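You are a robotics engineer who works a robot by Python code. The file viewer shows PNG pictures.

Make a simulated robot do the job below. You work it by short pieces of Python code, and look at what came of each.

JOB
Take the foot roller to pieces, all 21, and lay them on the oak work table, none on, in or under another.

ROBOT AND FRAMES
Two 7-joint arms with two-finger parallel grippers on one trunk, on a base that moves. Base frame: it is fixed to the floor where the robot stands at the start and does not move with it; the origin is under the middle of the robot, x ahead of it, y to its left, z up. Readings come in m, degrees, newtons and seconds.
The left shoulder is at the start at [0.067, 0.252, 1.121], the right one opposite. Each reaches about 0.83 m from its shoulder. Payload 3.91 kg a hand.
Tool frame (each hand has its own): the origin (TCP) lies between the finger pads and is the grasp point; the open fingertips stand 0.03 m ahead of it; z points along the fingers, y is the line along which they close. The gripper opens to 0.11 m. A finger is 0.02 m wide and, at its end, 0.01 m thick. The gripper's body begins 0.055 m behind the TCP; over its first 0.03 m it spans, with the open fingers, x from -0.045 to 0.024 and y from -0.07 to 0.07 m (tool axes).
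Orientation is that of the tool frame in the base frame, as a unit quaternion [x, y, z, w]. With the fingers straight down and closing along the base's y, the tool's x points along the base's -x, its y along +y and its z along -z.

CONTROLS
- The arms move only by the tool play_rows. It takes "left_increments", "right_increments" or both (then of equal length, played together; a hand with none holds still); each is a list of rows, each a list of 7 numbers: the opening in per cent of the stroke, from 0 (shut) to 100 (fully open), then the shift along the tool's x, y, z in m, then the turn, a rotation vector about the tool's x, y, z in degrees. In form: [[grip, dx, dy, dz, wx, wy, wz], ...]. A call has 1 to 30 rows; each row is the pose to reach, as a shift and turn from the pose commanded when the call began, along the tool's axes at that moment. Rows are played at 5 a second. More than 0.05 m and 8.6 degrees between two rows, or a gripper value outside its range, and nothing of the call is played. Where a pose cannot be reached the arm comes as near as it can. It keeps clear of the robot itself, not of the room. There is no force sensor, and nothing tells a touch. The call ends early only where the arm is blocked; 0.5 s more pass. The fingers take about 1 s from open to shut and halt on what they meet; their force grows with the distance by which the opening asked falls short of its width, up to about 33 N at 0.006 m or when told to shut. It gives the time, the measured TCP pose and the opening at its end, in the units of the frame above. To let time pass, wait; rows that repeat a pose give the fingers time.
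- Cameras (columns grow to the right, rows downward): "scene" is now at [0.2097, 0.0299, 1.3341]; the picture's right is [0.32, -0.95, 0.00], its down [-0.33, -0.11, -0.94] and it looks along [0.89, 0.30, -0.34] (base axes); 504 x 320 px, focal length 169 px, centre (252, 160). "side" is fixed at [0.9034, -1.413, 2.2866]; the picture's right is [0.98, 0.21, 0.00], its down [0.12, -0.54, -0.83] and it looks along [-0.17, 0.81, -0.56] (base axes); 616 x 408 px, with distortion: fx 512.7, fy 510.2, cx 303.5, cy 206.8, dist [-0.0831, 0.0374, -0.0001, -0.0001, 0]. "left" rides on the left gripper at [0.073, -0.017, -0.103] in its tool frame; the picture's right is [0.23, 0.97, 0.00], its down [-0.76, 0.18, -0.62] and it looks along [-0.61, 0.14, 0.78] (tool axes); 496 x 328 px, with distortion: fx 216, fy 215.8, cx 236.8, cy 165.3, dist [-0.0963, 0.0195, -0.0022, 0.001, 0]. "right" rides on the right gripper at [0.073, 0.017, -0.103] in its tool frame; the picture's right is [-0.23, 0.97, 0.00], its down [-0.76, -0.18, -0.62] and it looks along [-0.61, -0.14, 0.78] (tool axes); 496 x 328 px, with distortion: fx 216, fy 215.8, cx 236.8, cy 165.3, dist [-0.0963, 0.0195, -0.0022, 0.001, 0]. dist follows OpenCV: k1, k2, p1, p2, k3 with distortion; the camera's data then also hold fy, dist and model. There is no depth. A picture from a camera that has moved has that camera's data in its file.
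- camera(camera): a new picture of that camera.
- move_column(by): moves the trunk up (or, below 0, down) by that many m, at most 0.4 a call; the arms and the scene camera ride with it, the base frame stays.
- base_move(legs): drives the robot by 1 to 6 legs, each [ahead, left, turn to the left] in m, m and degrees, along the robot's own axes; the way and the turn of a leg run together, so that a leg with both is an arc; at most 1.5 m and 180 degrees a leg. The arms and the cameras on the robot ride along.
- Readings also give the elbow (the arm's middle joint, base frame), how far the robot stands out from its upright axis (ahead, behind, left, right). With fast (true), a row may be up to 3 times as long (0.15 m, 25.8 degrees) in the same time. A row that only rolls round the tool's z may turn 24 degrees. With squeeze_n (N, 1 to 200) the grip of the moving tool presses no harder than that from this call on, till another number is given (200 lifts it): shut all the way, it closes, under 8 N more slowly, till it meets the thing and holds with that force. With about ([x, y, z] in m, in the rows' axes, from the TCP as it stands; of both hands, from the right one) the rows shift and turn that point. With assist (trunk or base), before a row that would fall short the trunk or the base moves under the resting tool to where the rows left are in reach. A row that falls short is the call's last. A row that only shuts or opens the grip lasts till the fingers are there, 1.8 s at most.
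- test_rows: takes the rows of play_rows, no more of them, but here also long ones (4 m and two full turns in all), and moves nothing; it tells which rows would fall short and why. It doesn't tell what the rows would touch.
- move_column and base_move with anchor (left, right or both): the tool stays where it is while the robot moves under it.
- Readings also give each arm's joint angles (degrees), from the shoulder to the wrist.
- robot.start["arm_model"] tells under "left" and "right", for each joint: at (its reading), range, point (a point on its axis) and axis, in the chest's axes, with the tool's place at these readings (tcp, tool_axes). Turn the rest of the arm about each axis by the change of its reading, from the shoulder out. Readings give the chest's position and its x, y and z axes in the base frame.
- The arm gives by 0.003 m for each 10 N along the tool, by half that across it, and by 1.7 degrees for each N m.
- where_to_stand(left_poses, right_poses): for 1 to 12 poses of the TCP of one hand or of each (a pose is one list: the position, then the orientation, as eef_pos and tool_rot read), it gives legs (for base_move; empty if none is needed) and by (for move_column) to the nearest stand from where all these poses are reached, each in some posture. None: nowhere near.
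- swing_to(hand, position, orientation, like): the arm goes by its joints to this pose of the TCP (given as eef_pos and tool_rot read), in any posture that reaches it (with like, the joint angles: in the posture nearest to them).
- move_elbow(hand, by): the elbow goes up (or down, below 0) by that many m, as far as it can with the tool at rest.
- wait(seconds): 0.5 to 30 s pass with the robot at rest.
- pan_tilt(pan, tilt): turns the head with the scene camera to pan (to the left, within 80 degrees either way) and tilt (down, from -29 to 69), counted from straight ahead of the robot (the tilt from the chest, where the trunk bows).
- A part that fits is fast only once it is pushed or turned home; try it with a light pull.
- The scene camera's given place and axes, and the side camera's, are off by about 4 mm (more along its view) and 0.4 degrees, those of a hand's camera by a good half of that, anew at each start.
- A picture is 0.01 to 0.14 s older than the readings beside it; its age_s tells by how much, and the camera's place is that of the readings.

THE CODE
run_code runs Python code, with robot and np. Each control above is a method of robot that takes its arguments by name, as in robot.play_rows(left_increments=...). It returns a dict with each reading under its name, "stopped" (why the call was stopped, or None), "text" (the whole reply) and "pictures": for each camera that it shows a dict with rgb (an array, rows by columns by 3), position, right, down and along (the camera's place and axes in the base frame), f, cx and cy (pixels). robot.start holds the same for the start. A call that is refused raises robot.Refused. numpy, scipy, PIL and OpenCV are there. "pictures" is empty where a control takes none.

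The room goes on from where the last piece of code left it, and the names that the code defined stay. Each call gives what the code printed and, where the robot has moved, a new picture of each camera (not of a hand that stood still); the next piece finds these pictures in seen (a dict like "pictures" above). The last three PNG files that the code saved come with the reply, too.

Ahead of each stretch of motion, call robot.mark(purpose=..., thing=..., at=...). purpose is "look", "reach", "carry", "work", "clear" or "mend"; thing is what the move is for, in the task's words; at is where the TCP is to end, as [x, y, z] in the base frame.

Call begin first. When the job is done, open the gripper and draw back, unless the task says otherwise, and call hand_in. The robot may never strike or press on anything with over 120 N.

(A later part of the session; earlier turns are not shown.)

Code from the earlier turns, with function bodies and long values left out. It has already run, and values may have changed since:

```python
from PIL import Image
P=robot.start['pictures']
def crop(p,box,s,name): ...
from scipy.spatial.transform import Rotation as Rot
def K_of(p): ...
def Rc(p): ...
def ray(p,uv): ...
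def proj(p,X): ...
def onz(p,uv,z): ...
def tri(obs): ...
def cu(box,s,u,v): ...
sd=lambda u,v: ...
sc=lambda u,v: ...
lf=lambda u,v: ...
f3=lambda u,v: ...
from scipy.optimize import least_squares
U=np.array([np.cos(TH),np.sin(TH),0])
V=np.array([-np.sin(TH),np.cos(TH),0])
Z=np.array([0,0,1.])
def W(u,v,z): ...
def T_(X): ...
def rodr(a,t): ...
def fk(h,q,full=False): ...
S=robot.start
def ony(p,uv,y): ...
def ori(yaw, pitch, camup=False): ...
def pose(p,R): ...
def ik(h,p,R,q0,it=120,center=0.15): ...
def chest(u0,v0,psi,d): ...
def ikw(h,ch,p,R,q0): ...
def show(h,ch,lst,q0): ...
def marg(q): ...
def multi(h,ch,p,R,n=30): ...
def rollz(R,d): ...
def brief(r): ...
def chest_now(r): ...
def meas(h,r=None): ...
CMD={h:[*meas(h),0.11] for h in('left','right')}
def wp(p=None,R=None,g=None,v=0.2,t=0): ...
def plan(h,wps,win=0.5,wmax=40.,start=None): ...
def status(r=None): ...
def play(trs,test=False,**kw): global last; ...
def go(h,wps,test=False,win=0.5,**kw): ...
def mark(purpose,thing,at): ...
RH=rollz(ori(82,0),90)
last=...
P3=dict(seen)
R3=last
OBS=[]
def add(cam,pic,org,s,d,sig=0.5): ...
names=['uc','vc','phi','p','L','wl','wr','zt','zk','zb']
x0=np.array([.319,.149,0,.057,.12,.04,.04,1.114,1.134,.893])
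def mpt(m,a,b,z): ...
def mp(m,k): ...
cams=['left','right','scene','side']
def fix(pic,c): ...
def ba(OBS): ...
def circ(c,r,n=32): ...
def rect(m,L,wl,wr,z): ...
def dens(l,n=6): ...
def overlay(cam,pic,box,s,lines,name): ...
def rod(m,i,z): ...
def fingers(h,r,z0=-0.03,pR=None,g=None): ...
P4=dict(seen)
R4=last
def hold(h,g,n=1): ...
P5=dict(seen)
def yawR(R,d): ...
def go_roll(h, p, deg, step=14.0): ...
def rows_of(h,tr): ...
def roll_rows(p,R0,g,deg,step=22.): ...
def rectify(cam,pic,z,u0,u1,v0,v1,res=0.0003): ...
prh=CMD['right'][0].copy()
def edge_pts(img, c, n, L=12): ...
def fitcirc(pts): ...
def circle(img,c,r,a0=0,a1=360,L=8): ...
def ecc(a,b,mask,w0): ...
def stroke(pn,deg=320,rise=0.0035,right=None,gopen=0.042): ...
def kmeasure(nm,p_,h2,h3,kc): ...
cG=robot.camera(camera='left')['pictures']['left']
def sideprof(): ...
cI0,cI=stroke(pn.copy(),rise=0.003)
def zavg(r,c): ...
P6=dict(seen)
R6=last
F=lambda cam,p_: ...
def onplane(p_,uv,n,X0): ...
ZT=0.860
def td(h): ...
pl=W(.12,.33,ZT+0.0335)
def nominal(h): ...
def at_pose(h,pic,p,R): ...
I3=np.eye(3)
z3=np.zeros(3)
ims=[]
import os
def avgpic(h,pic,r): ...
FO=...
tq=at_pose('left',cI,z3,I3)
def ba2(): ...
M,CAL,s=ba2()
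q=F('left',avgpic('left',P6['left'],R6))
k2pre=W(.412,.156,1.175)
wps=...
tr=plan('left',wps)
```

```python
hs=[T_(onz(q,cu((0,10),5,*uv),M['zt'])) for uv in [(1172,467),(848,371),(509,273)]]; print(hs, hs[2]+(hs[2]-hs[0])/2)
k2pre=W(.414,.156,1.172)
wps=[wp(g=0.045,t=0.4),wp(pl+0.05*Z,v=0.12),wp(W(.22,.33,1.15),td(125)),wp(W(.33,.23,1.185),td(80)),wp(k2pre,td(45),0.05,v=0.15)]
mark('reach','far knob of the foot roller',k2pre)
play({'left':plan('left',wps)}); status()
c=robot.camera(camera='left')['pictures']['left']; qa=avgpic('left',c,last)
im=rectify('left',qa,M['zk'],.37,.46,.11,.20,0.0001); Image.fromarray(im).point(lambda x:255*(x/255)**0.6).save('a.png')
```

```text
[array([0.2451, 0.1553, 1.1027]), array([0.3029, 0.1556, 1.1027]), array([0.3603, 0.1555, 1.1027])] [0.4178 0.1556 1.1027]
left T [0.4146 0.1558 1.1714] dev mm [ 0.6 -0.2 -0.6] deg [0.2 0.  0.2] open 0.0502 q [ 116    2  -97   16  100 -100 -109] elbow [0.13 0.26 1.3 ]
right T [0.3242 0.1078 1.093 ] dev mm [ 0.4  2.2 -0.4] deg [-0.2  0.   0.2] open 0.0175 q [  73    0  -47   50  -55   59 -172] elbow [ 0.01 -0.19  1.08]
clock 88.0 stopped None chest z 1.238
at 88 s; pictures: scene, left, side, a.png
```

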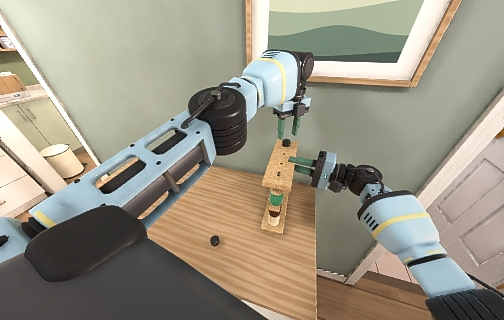

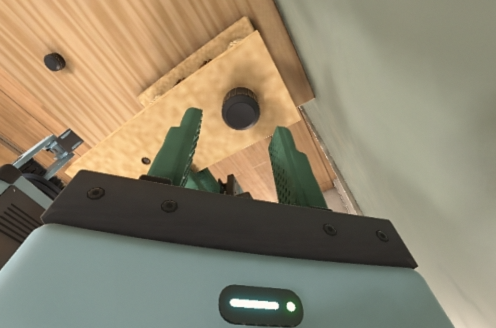

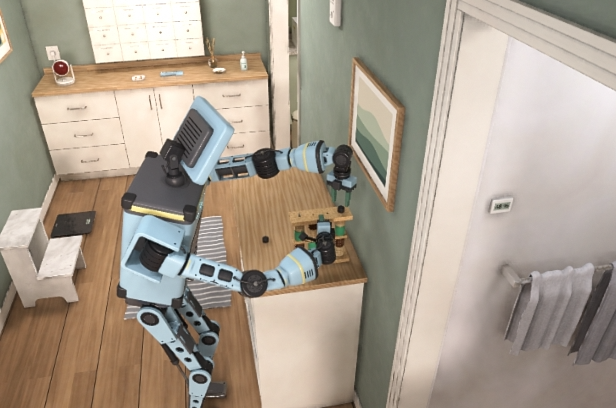

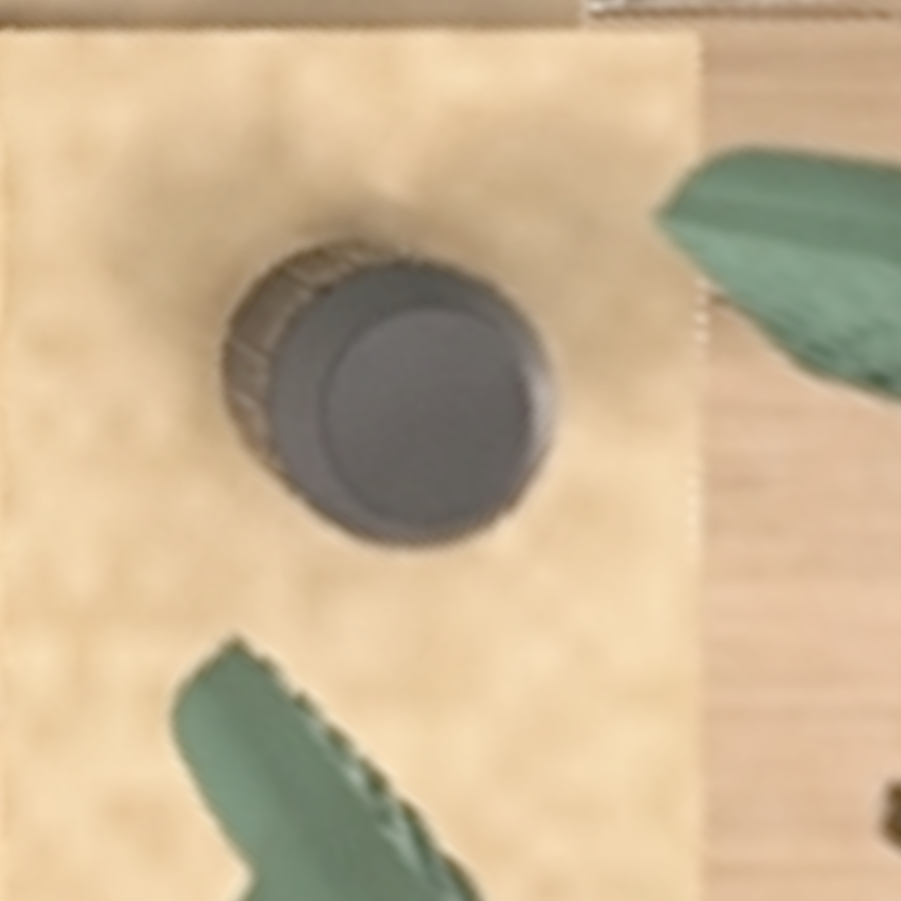

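```python
k2=W(.4175,.1565,1.1382)
mark('reach','far knob of the foot roller',k2)
tr=plan('left',[wp(k2+0.018*Z,v=0.06),wp(k2,g=0.044,v=0.06)],0.3); tr.append((k2,td(45),0.0))
play({'left':tr}); status(); ca=robot.camera(camera='left')['pictures']['left']; za=zavg(last,ca)
pu=k2+0.002*Z
mark('work','far knob, unscrewed',pu)
R0=CMD['left'][1]; tr=[(pu,R0,0.0)]+roll_rows(pu,R0,0.0,247)
r=play({'left':tr},test=True)
if 'every row' in r['text']:
    play({'left':tr}); status(); cb=robot.camera(camera='left')['pictures']['left']; print(za,zavg(last,cb),pu[2])
    Image.fromarray(np.hstack([np.array(Image.fromarray(p_['rgb']).crop((195,90,285,180)).resize((630,630),Image.BICUBIC)) for p_ in (P5['left'],ca,cb)])).point(lambda x:255*(x/255)**0.6).save('c.png')
```

```text
left T [0.4168 0.1561 1.1381] dev mm [-0.7 -0.4 -0.1] deg [0.1 0.  0.2] open 0.0288 q [ 114    5  -96   23   98  -97 -105] elbow [0.14 0.28 1.29]
right T [0.3243 0.1078 1.0931] dev mm [ 0.5  2.2 -0.3] deg [-0.2  0.   0.2] open 0.0175 q [  73    0  -47   50  -55   59 -172] elbow [ 0.01 -0.19  1.08]
clock 90.1 stopped None chest z 1.238
rows 15 | every row is in reach
left T [0.4176 0.1564 1.1392] dev mm [ 0.1 -0.1 -1. ] deg [ 0.2 -0.1  0.3] open 0.0288 q [ 115    5 -100   24  103  -96  142] elbow [0.14 0.28 1.29]
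right T [0.3258 0.106  1.0934] dev mm [ 2.   0.4 -0. ] deg [0.  0.  0.4] open 0.0175 q [  73    0  -47   50  -55   60 -172] elbow [ 0.01 -0.19  1.08]
clock 93.5 stopped None chest z 1.238
1.1383 1.13895 1.1402
at 93 s; pictures: scene, left, side, c.png
```

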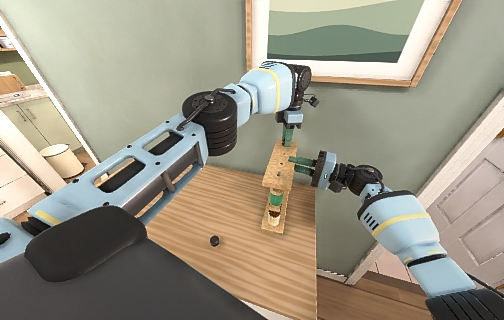

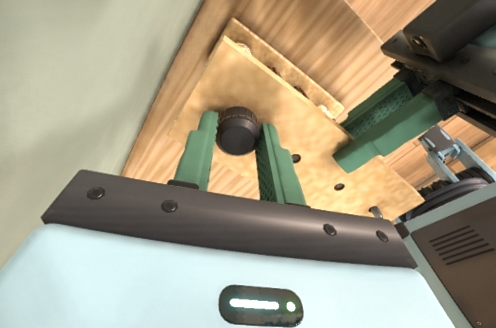

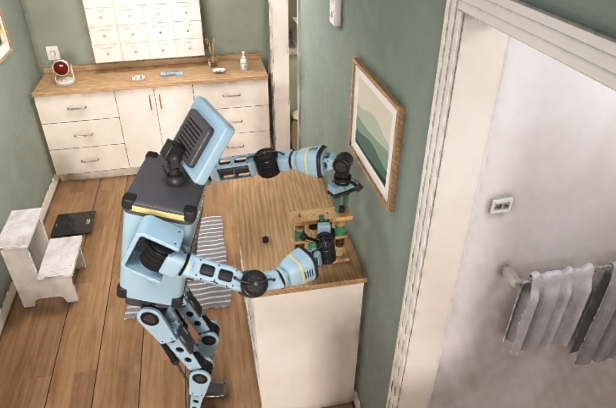

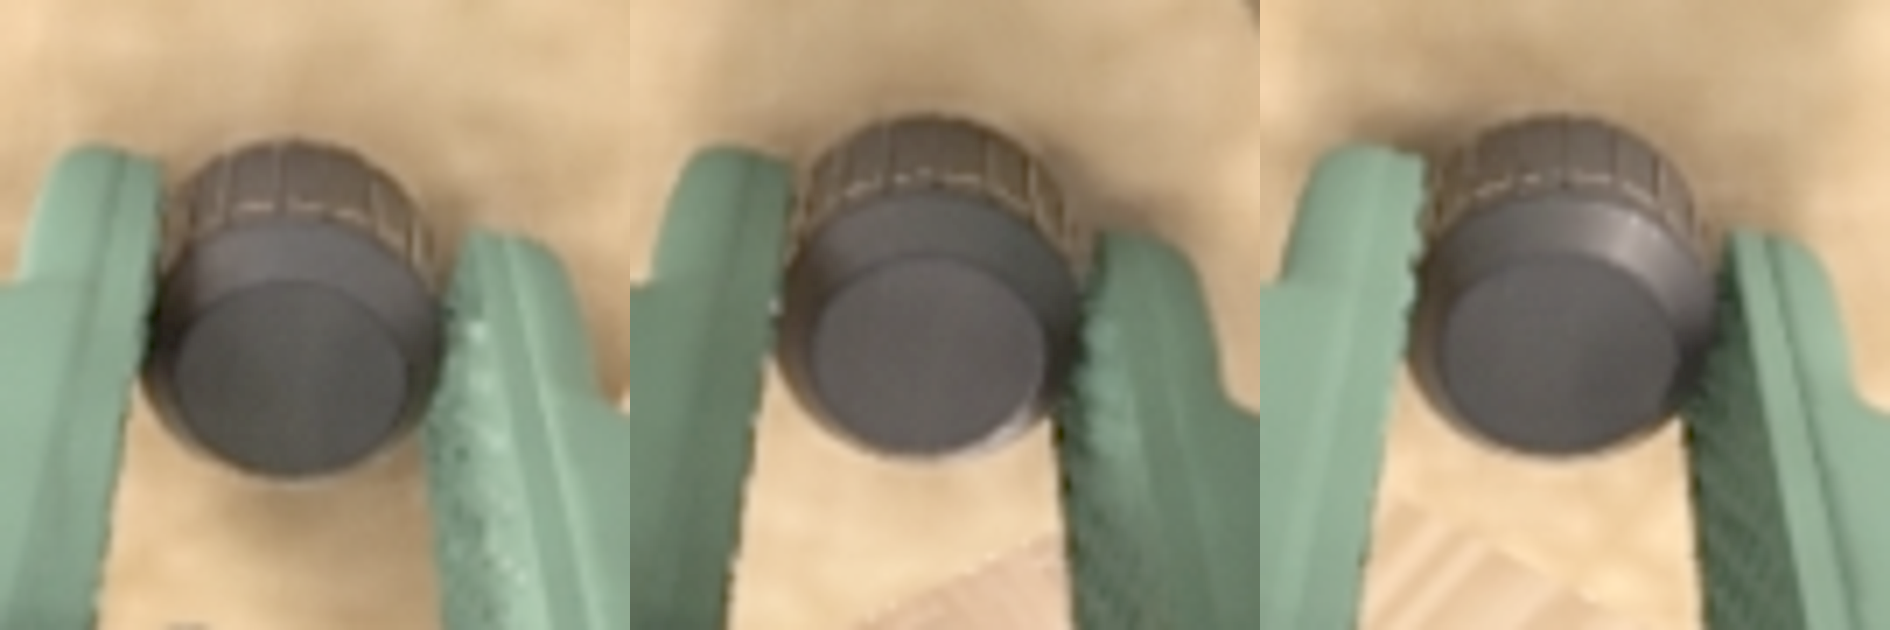

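```python
tq=at_pose('left',cI,z3,I3); print('knob in tool',onz(F('left',tq),cu((195,90),7,298,357),0.015))
pn=k2.copy()
for i in range(4):
    pn[2]+=0.0007
    ca,cb=stroke(pn.copy(),deg=247,rise=0.0035); d=CMD['left'][0][2]-zavg(last,cb); print(i+2,'deflection mm',round(d*1000,1))
    if d<0.0014: break
```

```text
knob in tool [ 0.0007 -0.0001  0.015 ]
z 1.1374 1.1388 cam 1.2427 1.2423 cmd 1.1389 1.1424
left T [0.419  0.1568 1.1388] dev mm [ 1.5  0.3 -3.6] deg [-0.  -0.3  0.2] open 0.0285 q [ 115    5 -100   23  103  -96  142] elbow [0.14 0.28 1.29]
right T [0.3258 0.1065 1.0935] dev mm [2.  0.9 0.1] deg [0.  0.  0.2] open 0.0175 q [  73    0  -47   51  -55   59 -172] elbow [ 0.01 -0.19  1.08]
clock 101.3 stopped None chest z 1.2379
2 deflection mm 3.5
z 1.1394 1.1412 cam 1.2433 1.2436 cmd 1.1396 1.1431
left T [0.4181 0.1558 1.1412] dev mm [ 0.6 -0.7 -1.9] deg [0.2 0.2 0.3] open 0.029 q [ 116    4 -106   23  108  -95  141] elbow [0.14 0.27 1.3 ]
right T [0.3259 0.1061 1.0938] dev mm [2.  0.5 0.4] deg [-0.2  0.1  0. ] open 0.0175 q [  73    0  -47   51  -55   59 -171] elbow [ 0.01 -0.19  1.08]
clock 109.1 stopped None chest z 1.2378
3 deflection mm 2.3
z 1.1402 1.1418 cam 1.2426 1.2437 cmd 1.1402999999999999 1.1438
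left T [0.4201 0.1549 1.1418] dev mm [ 2.6 -1.6 -2. ] deg [ 0.1 -0.1  0.2] open 0.0279 q [ 115    4 -100   21  102  -97  141] elbow [0.14 0.27 1.29]
right T [0.3262 0.1069 1.094 ] dev mm [2.3 1.3 0.6] deg [-0.  -0.1  0.1] open 0.0175 q [  73    0  -47   51  -55   59 -172] elbow [ 0.01 -0.18  1.08]
clock 117.4 stopped None chest z 1.2369
4 deflection mm 2.7
z 1.1413 1.1431 cam 1.2457 1.2453 cmd 1.1409999999999998 1.1444999999999999
left T [0.418  0.1557 1.1431] dev mm [ 0.5 -0.8 -1.4] deg [ 0.1 -0.1 -0.1] open 0.0287 q [ 115    4 -100   21  102  -97  141] elbow [0.14 0.27 1.29]
right T [0.326  0.1061 1.0921] dev mm [ 2.1  0.5 -1.3] deg [-0.  -0.1 -0. ] open 0.0175 q [  73    0  -47   51  -55   59 -172] elbow [ 0.01 -0.19  1.08]
clock 125.0 stopped None chest z 1.237
5 deflection mm 1.9
at 125 s; pictures: scene, left, side
```

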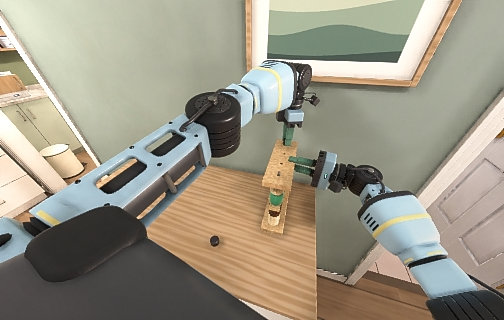

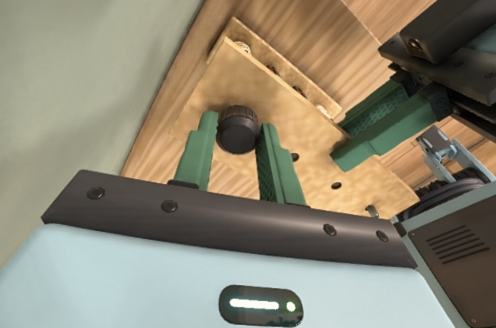

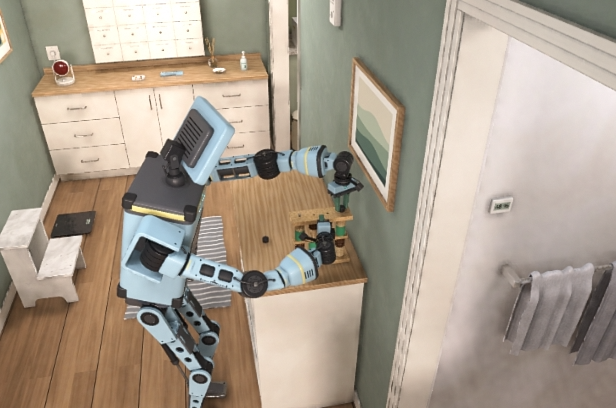

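```python
for i in range(2):
    pn[2]+=0.0007
    ca,cb=stroke(pn.copy(),deg=247,rise=0.0045); d=CMD['left'][0][2]-zavg(last,cb); print(i+6,'deflection mm',round(d*1000,1))
    if d<0.0018: break
```

```text
z 1.1426 1.1452 cam 1.2454 1.2487 cmd 1.1416999999999997 1.1461999999999997
left T [0.4171 0.1569 1.1452] dev mm [-0.4  0.4 -1. ] deg [ 0.2 -0.1  0.3] open 0.0282 q [ 115    4 -100   21  102  -97  141] elbow [0.14 0.28 1.29]
right T [0.3251 0.1064 1.0933] dev mm [ 1.3  0.8 -0.1] deg [-0.  -0.1  0.1] open 0.0175 q [  73    0  -47   51  -55   59 -171] elbow [ 0.01 -0.19  1.08]
clock 132.7 stopped None chest z 1.2365
6 deflection mm 0.9
at 133 s; pictures: scene, left, side
```

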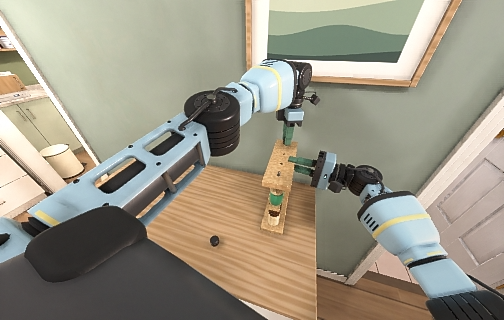

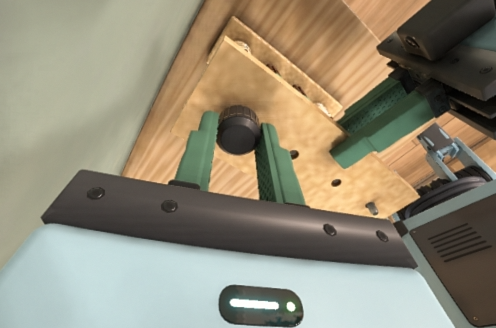

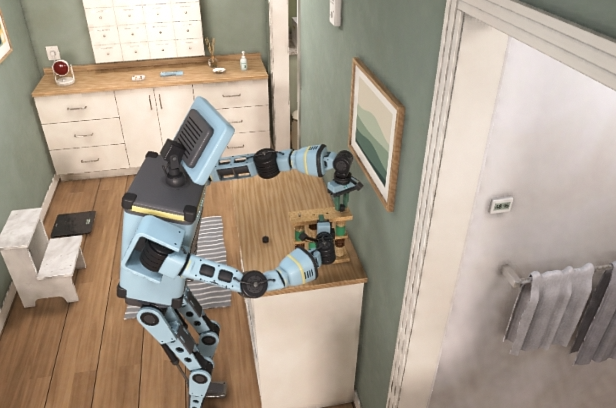

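```python
pl2=W(.12,.40,ZT+0.0345)
mark('carry','far knob',pl2)
p=CMD['left'][0]+0.012*Z
go('left',[wp(p,v=0.04)],win=0.2); d=p[2]-last['left_eef_pos'][2]; print('lift lag mm',d*1000)
assert d<0.003
trL=plan('left',[wp(p+0.014*Z-0.004*U,v=0.08),wp(W(.34,.24,1.18),td(262)),wp(W(.2,.37,1.08),td(215)),wp(pl2+0.045*Z,td(180)),wp(pl2,v=0.06)])
RP=rollz(ori(90,0),90)
trR=plan('right',[wp(t=0.6),wp(g=0.045,t=0.6),wp(t=0.2),wp(prh-0.05*RH[:,2],v=0.1),wp(W(.29,-.06,1.094),RP,v=0.15)])
r=play({'left':trL,'right':trR},test=True)
if 'every row' in r['text']: play({'left':trL,'right':trR}); status()
```

```text
lift lag mm -0.10000000000043308
rows 22 | every row is in reach
left T [0.1192 0.3991 0.8998] dev mm [-0.8 -0.9  5.3] deg [ 0.1 -0.2  0.2] open 0.0282 q [ 102   78 -117  127   71  -67   65] elbow [-0.02  0.64  1.22]
right T [ 0.2902 -0.0601  1.0935] dev mm [ 0.2 -0.1 -0.5] deg [-0.2 -0.1 -0.1] open 0.0445 q [  72   15  -40   53  -51   82 -173] elbow [-0.02 -0.28  1.08]
clock 139.1 stopped None chest z 1.2373
at 139 s; pictures: scene, right, left, side
```

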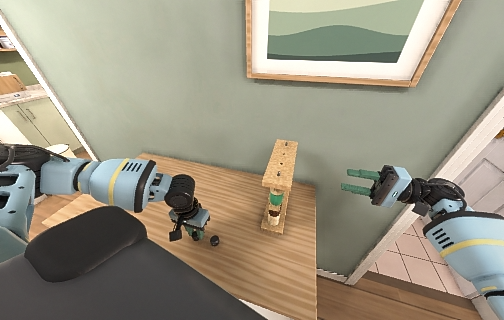

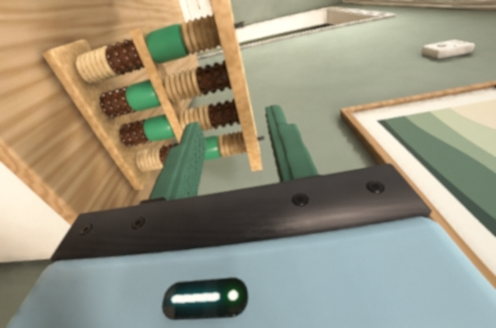

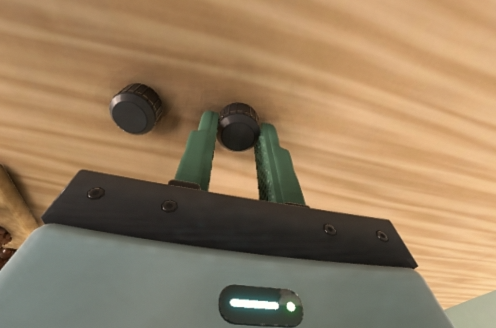

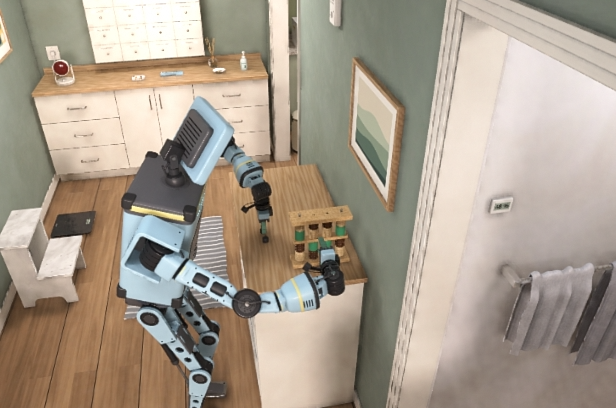

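```python
p0=CMD['left'][0]
pre=W(.331,.155,1.175)
mark('reach','top plate',pre)
tr=plan('left',[wp(p0+0.004*Z,t=0.2),wp(g=0.045,t=0.4),wp(p0+0.055*Z,v=0.12),wp(W(.2,.33,1.16),g=0.08),wp(W(.29,.2,1.185),g=0.1),wp(pre,v=0.15)])
r=play({'left':tr},test=True)
if 'every row' in r['text']: play({'left':tr}); status()
c=robot.camera(camera='left')['pictures']['left']; qa=avgpic('left',c,last)
im=rectify('left',qa,M['zt'],.19,.43,.10,.21,0.0002); Image.fromarray(im).save('a.png')
cr=robot.camera(camera='right')['pictures']['right']; qr=avgpic('right',cr,last)
crop(cr,(30,0,290,205),6,'b.png')
```

```text
rows 20 | every row is in reach
left T [0.3318 0.1558 1.1737] dev mm [ 0.8  0.8 -1.3] deg [-0.3  0.2  0.3] open 0.1002 q [122  24 -99  68 106 -95  55] elbow [0.13 0.39 1.33]
right T [ 0.2908 -0.06    1.0939] dev mm [ 0.8  0.  -0.1] deg [-0.2 -0.1 -0.1] open 0.0445 q [  71   15  -39   52  -51   82 -173] elbow [-0.02 -0.27  1.08]
clock 143.6 stopped None chest z 1.2378
at 144 s; pictures: scene, left, side, a.png, b.png
```

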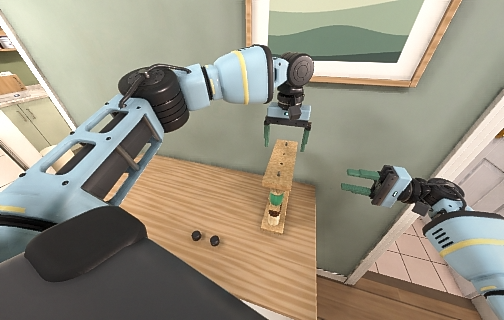

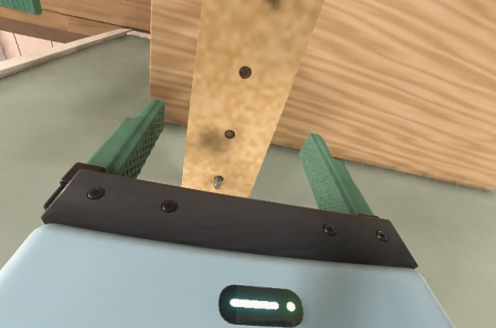

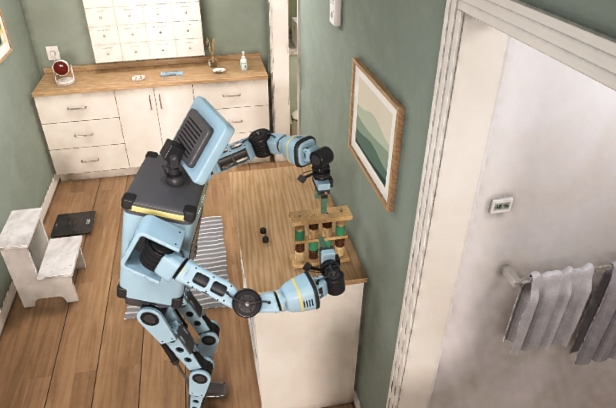

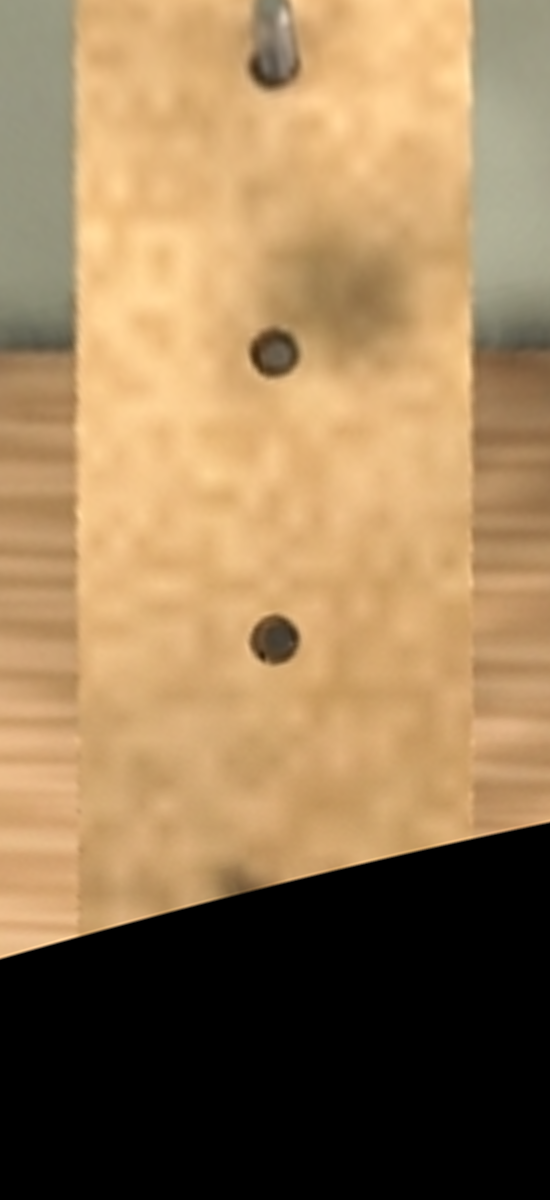

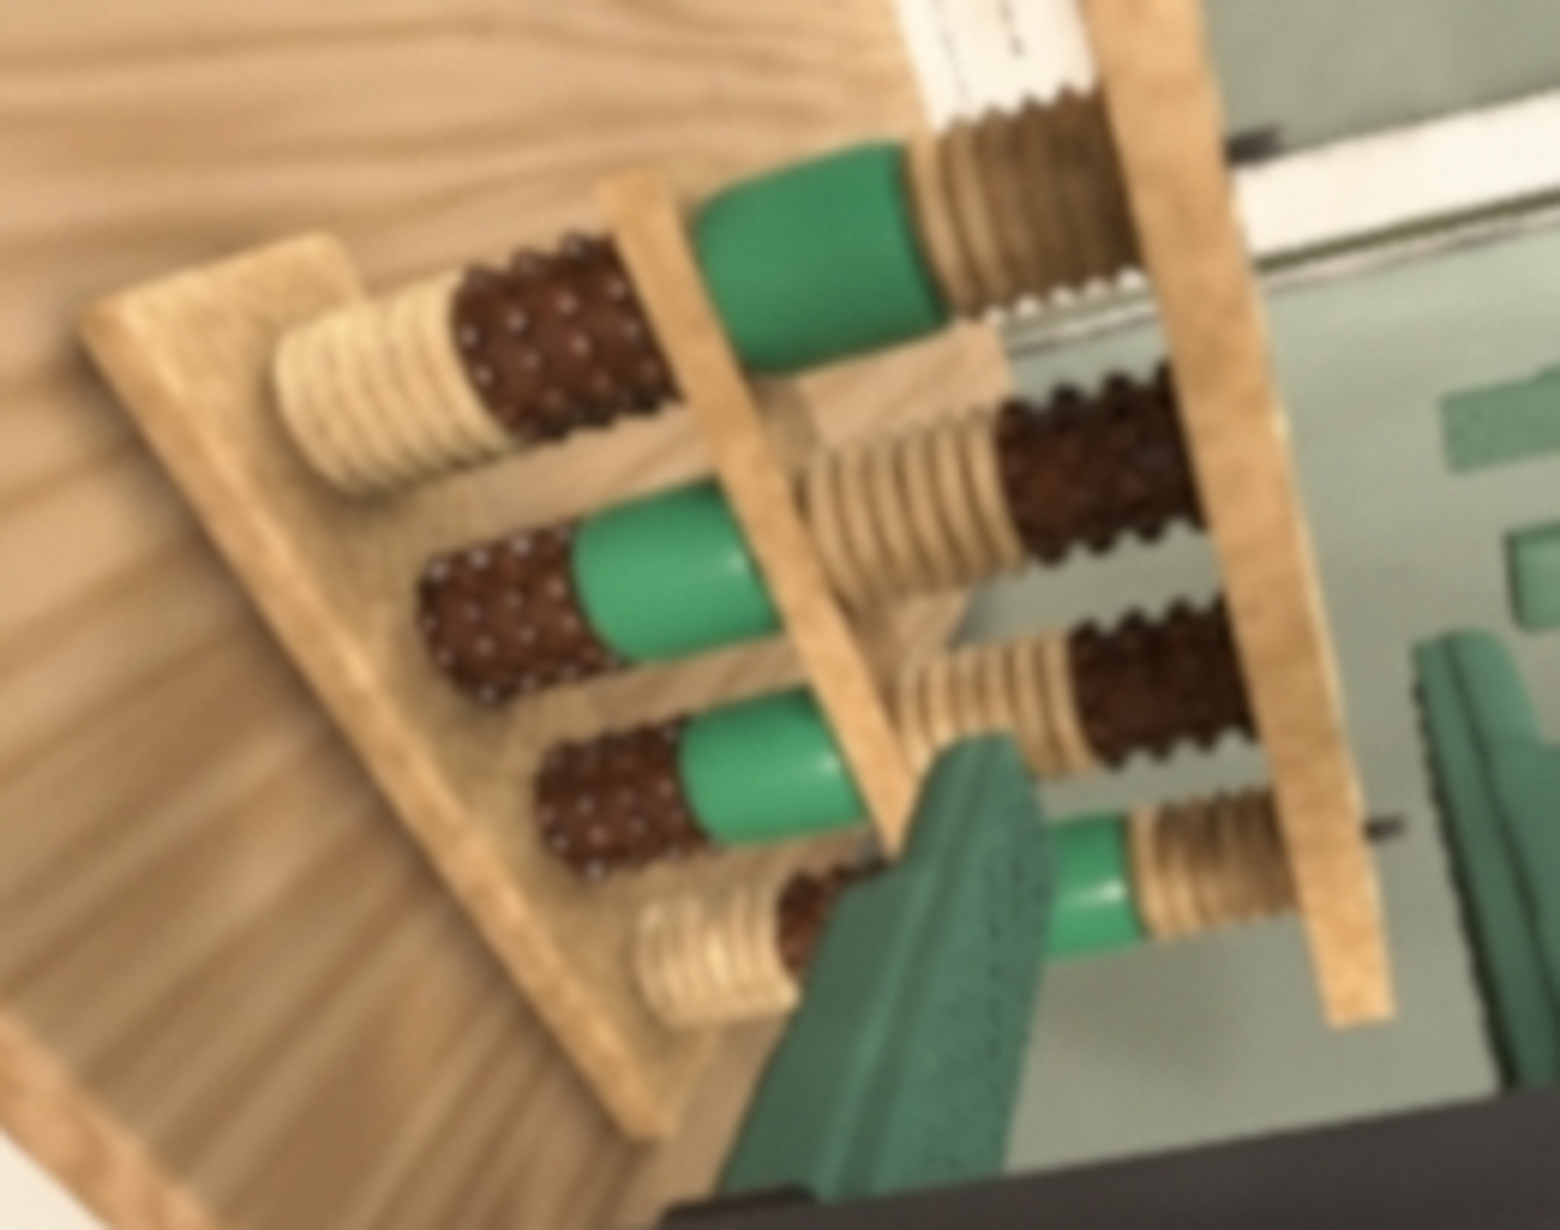

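```python
pg=W(.331,.155,1.119)
mark('reach','top plate',pg)
tr=plan('left',[wp(pg,g=0.096,v=0.08)],0.3); tr.append((pg,td(180),0.0))
play({'left':tr}); status()
mark('carry','top plate',W(.33,.315,ZT+0.033))
go('left',[wp(pg+0.045*Z,v=0.06)],win=0.3); status()
```

```text
left T [0.3321 0.1554 1.1195] dev mm [1.1 0.4 0.5] deg [-0.3  0.1  0.3] open 0.0792 q [ 118   25 -101   71  104  -90   56] elbow [0.14 0.4  1.3 ]
right T [ 0.2906 -0.0594  1.0945] dev mm [0.6 0.6 0.5] deg [-0.2 -0.1 -0.1] open 0.0445 q [  71   15  -39   52  -51   82 -173] elbow [-0.01 -0.27  1.08]
clock 146.0 stopped None chest z 1.2386
left T [0.3306 0.1549 1.164 ] dev mm [-0.4 -0.1  0. ] deg [-0.1  0.1 -0.1] open 0.0792 q [121  24 -99  68 105 -94  56] elbow [0.14 0.39 1.32]
right T [ 0.2906 -0.059   1.0945] dev mm [0.6 1.  0.5] deg [-0.2 -0.1 -0.1] open 0.0445 q [  71   15  -39   52  -51   82 -173] elbow [-0.01 -0.27  1.08]
clock 147.7 stopped None chest z 1.2386
at 148 s; pictures: scene, left, side
```

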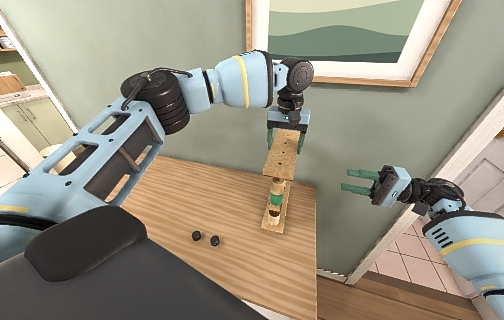

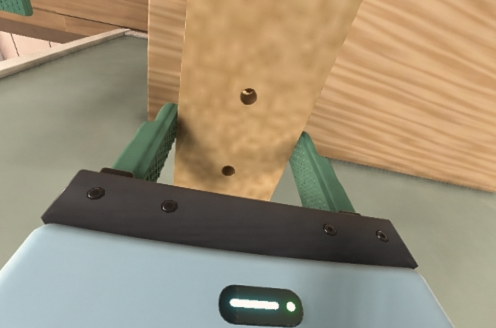

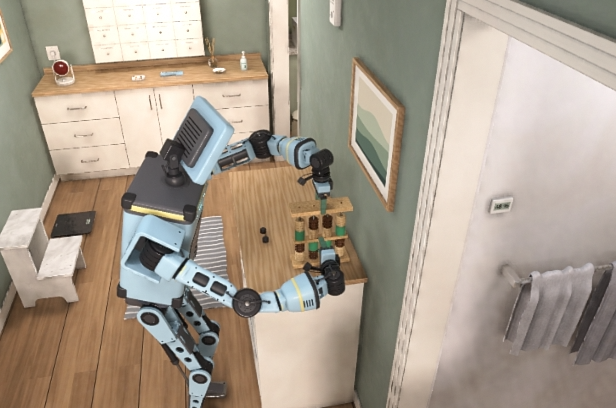

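```python
pl=W(.33,.315,0.8937)
tr=plan('left',[wp(W(.331,.29,1.16)),wp(pl+0.04*Z),wp(pl,v=0.06)])
r=play({'left':tr},test=True)
if 'every row' in r['text']: play({'left':tr}); status()
cr=robot.camera(camera='right')['pictures']['right']; qr=avgpic('right',cr,last); crop(cr,(30,0,290,205),6,'b.png')
cs=robot.camera(camera='scene')['pictures']['scene']; crop(cs,(200,130,320,260),8,'a.png')
```

```text
rows 15 | every row is in reach
left T [0.3317 0.3152 0.8956] dev mm [1.7 0.2 1.9] deg [-0.1 -0.1  0.1] open 0.0792 q [  99   43 -109   77   92  -68   46] elbow [0.11 0.5  1.2 ]
right T [ 0.2901 -0.0592  1.0949] dev mm [0.1 0.8 0.9] deg [-0.2 -0.1 -0.1] open 0.0445 q [  71   15  -39   53  -51   82 -173] elbow [-0.02 -0.27  1.08]
clock 151.0 stopped None chest z 1.2377
at 151 s; pictures: scene, left, side, b.png, a.png
```

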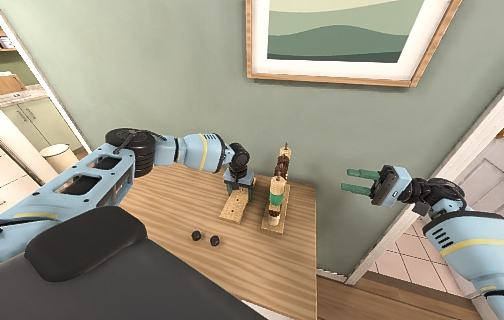

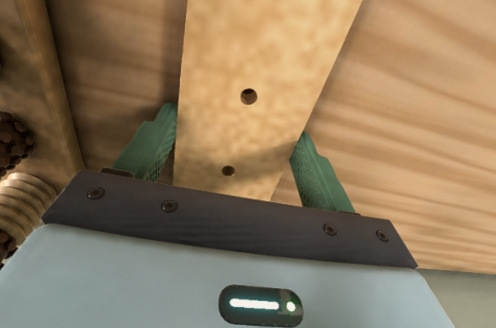

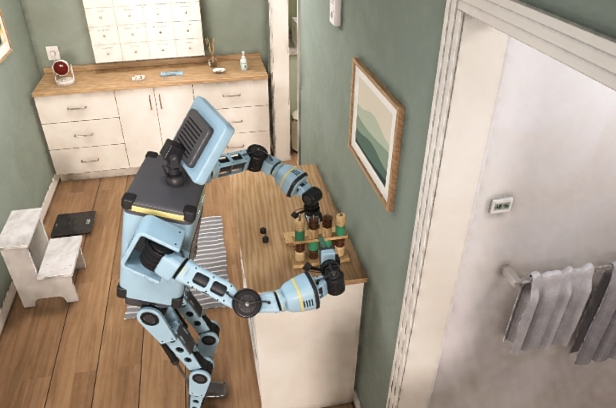

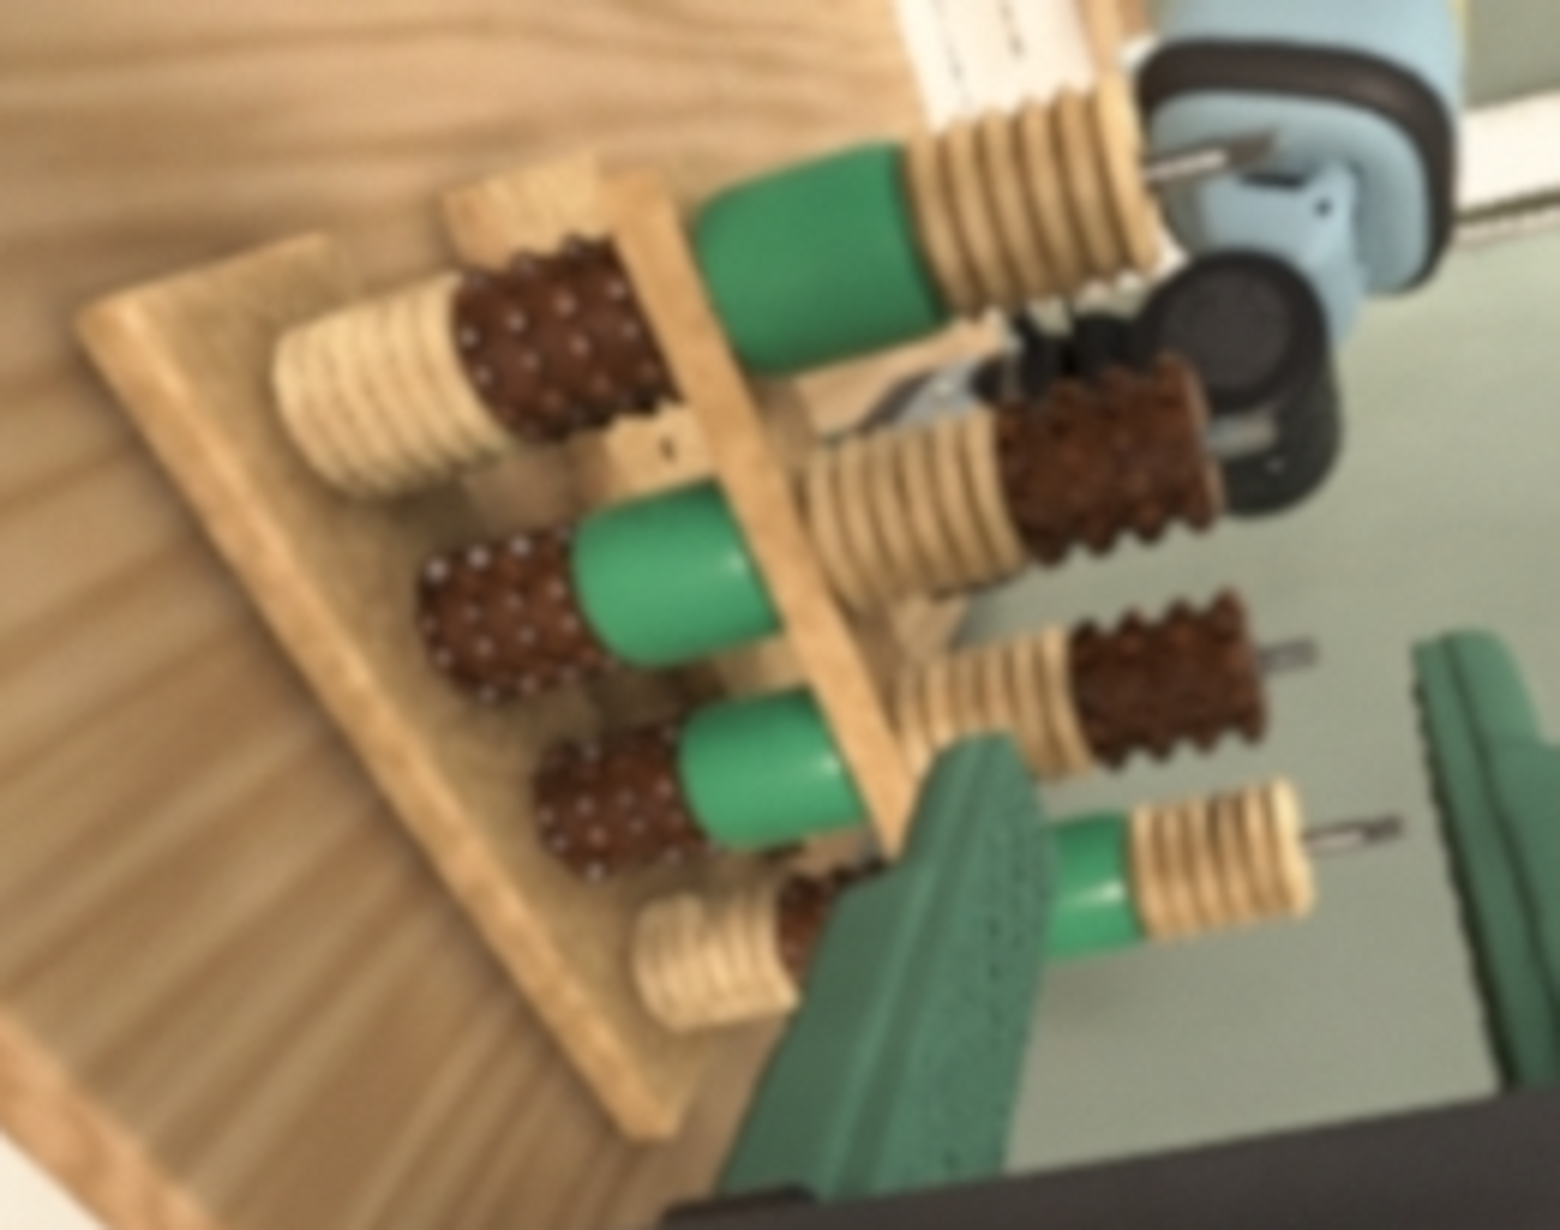

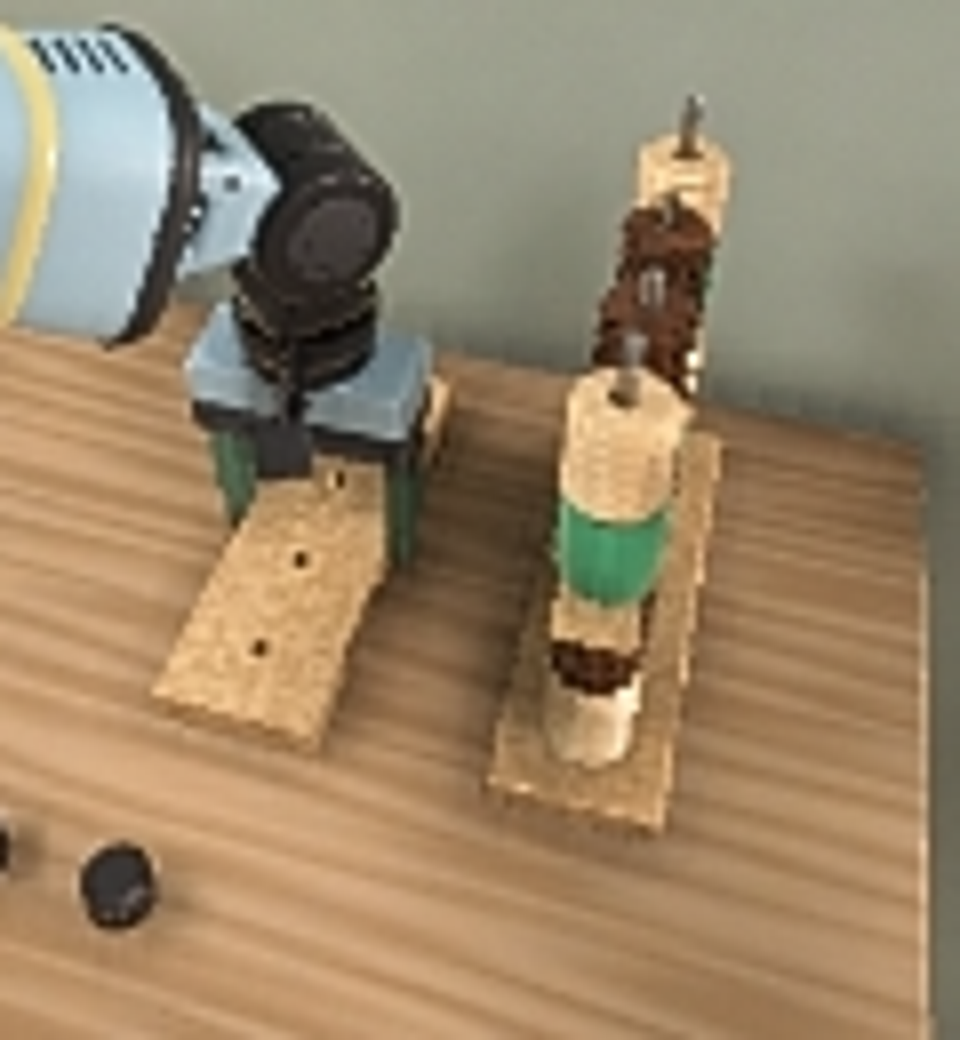

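```python
M.update(uc=.3308,vc=.155,phi=0.001)
q=F('right',qr)
for i,uv in enumerate([(1280,141),(1272,432),(1314,650),(1403,826)]): print('rod top',i+1,T_(onplane(q,cu((30,0),6,*uv),V,W(0,.155,0))))
for nm,uv in [('bar near top',(658,172)),('bar near bottom',(598,185))]:
    for b in (.017,.02): print(nm,b,T_(onplane(q,cu((30,0),6,*uv),V,W(0,.155-b,0))))
H=.0485; tb=.012; zl=[M['zb'],M['zb']+H,M['zb']+2*H,M['zb']+2*H+tb,M['zb']+3*H+tb,M['zb']+4*H+tb]; print(zl)
def model(M,r=.021,bw=.018,bl=.112):
    return [circ(rod(M,i,z),r) for i in (1,2,3,4) for z in zl]+[rect(M,bl,bw,bw,z) for z in zl[2:4]]+[rect(M,M['L'],M['wl'],M['wr'],z) for z in (M['zb'],ZT)]
overlay('right',qr,(30,0,290,205),6,model(M),'b.png'); overlay('scene',cs,(250,135,310,245),11,model(M),'a.png');overlay('left',avgpic('left',P4['left'],R4),(200,15,290,85),12,model(dict(M,uc=.3291,vc=.1548,phi=-.0083)),'c.png');
```

```text
rod top 1 [0.2432 0.155  1.1152]
rod top 2 [0.3021 0.155  1.1006]
rod top 3 [0.3587 0.155  1.0996]
rod top 4 [0.417  0.155  1.1141]
bar near top 0.017 [0.2159 0.138  0.9901]
bar near top 0.02 [0.2159 0.135  0.9913]
bar near bottom 0.017 [0.2147 0.138  0.9767]
bar near bottom 0.02 [0.2147 0.135  0.9781]
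[np.float64(0.878377217924426), np.float64(0.926877217924426), np.float64(0.975377217924426), np.float64(0.987377217924426), np.float64(1.035877217924426), np.float64(1.084377217924426)]
at 151 s; pictures: b.png, a.png, c.png
```

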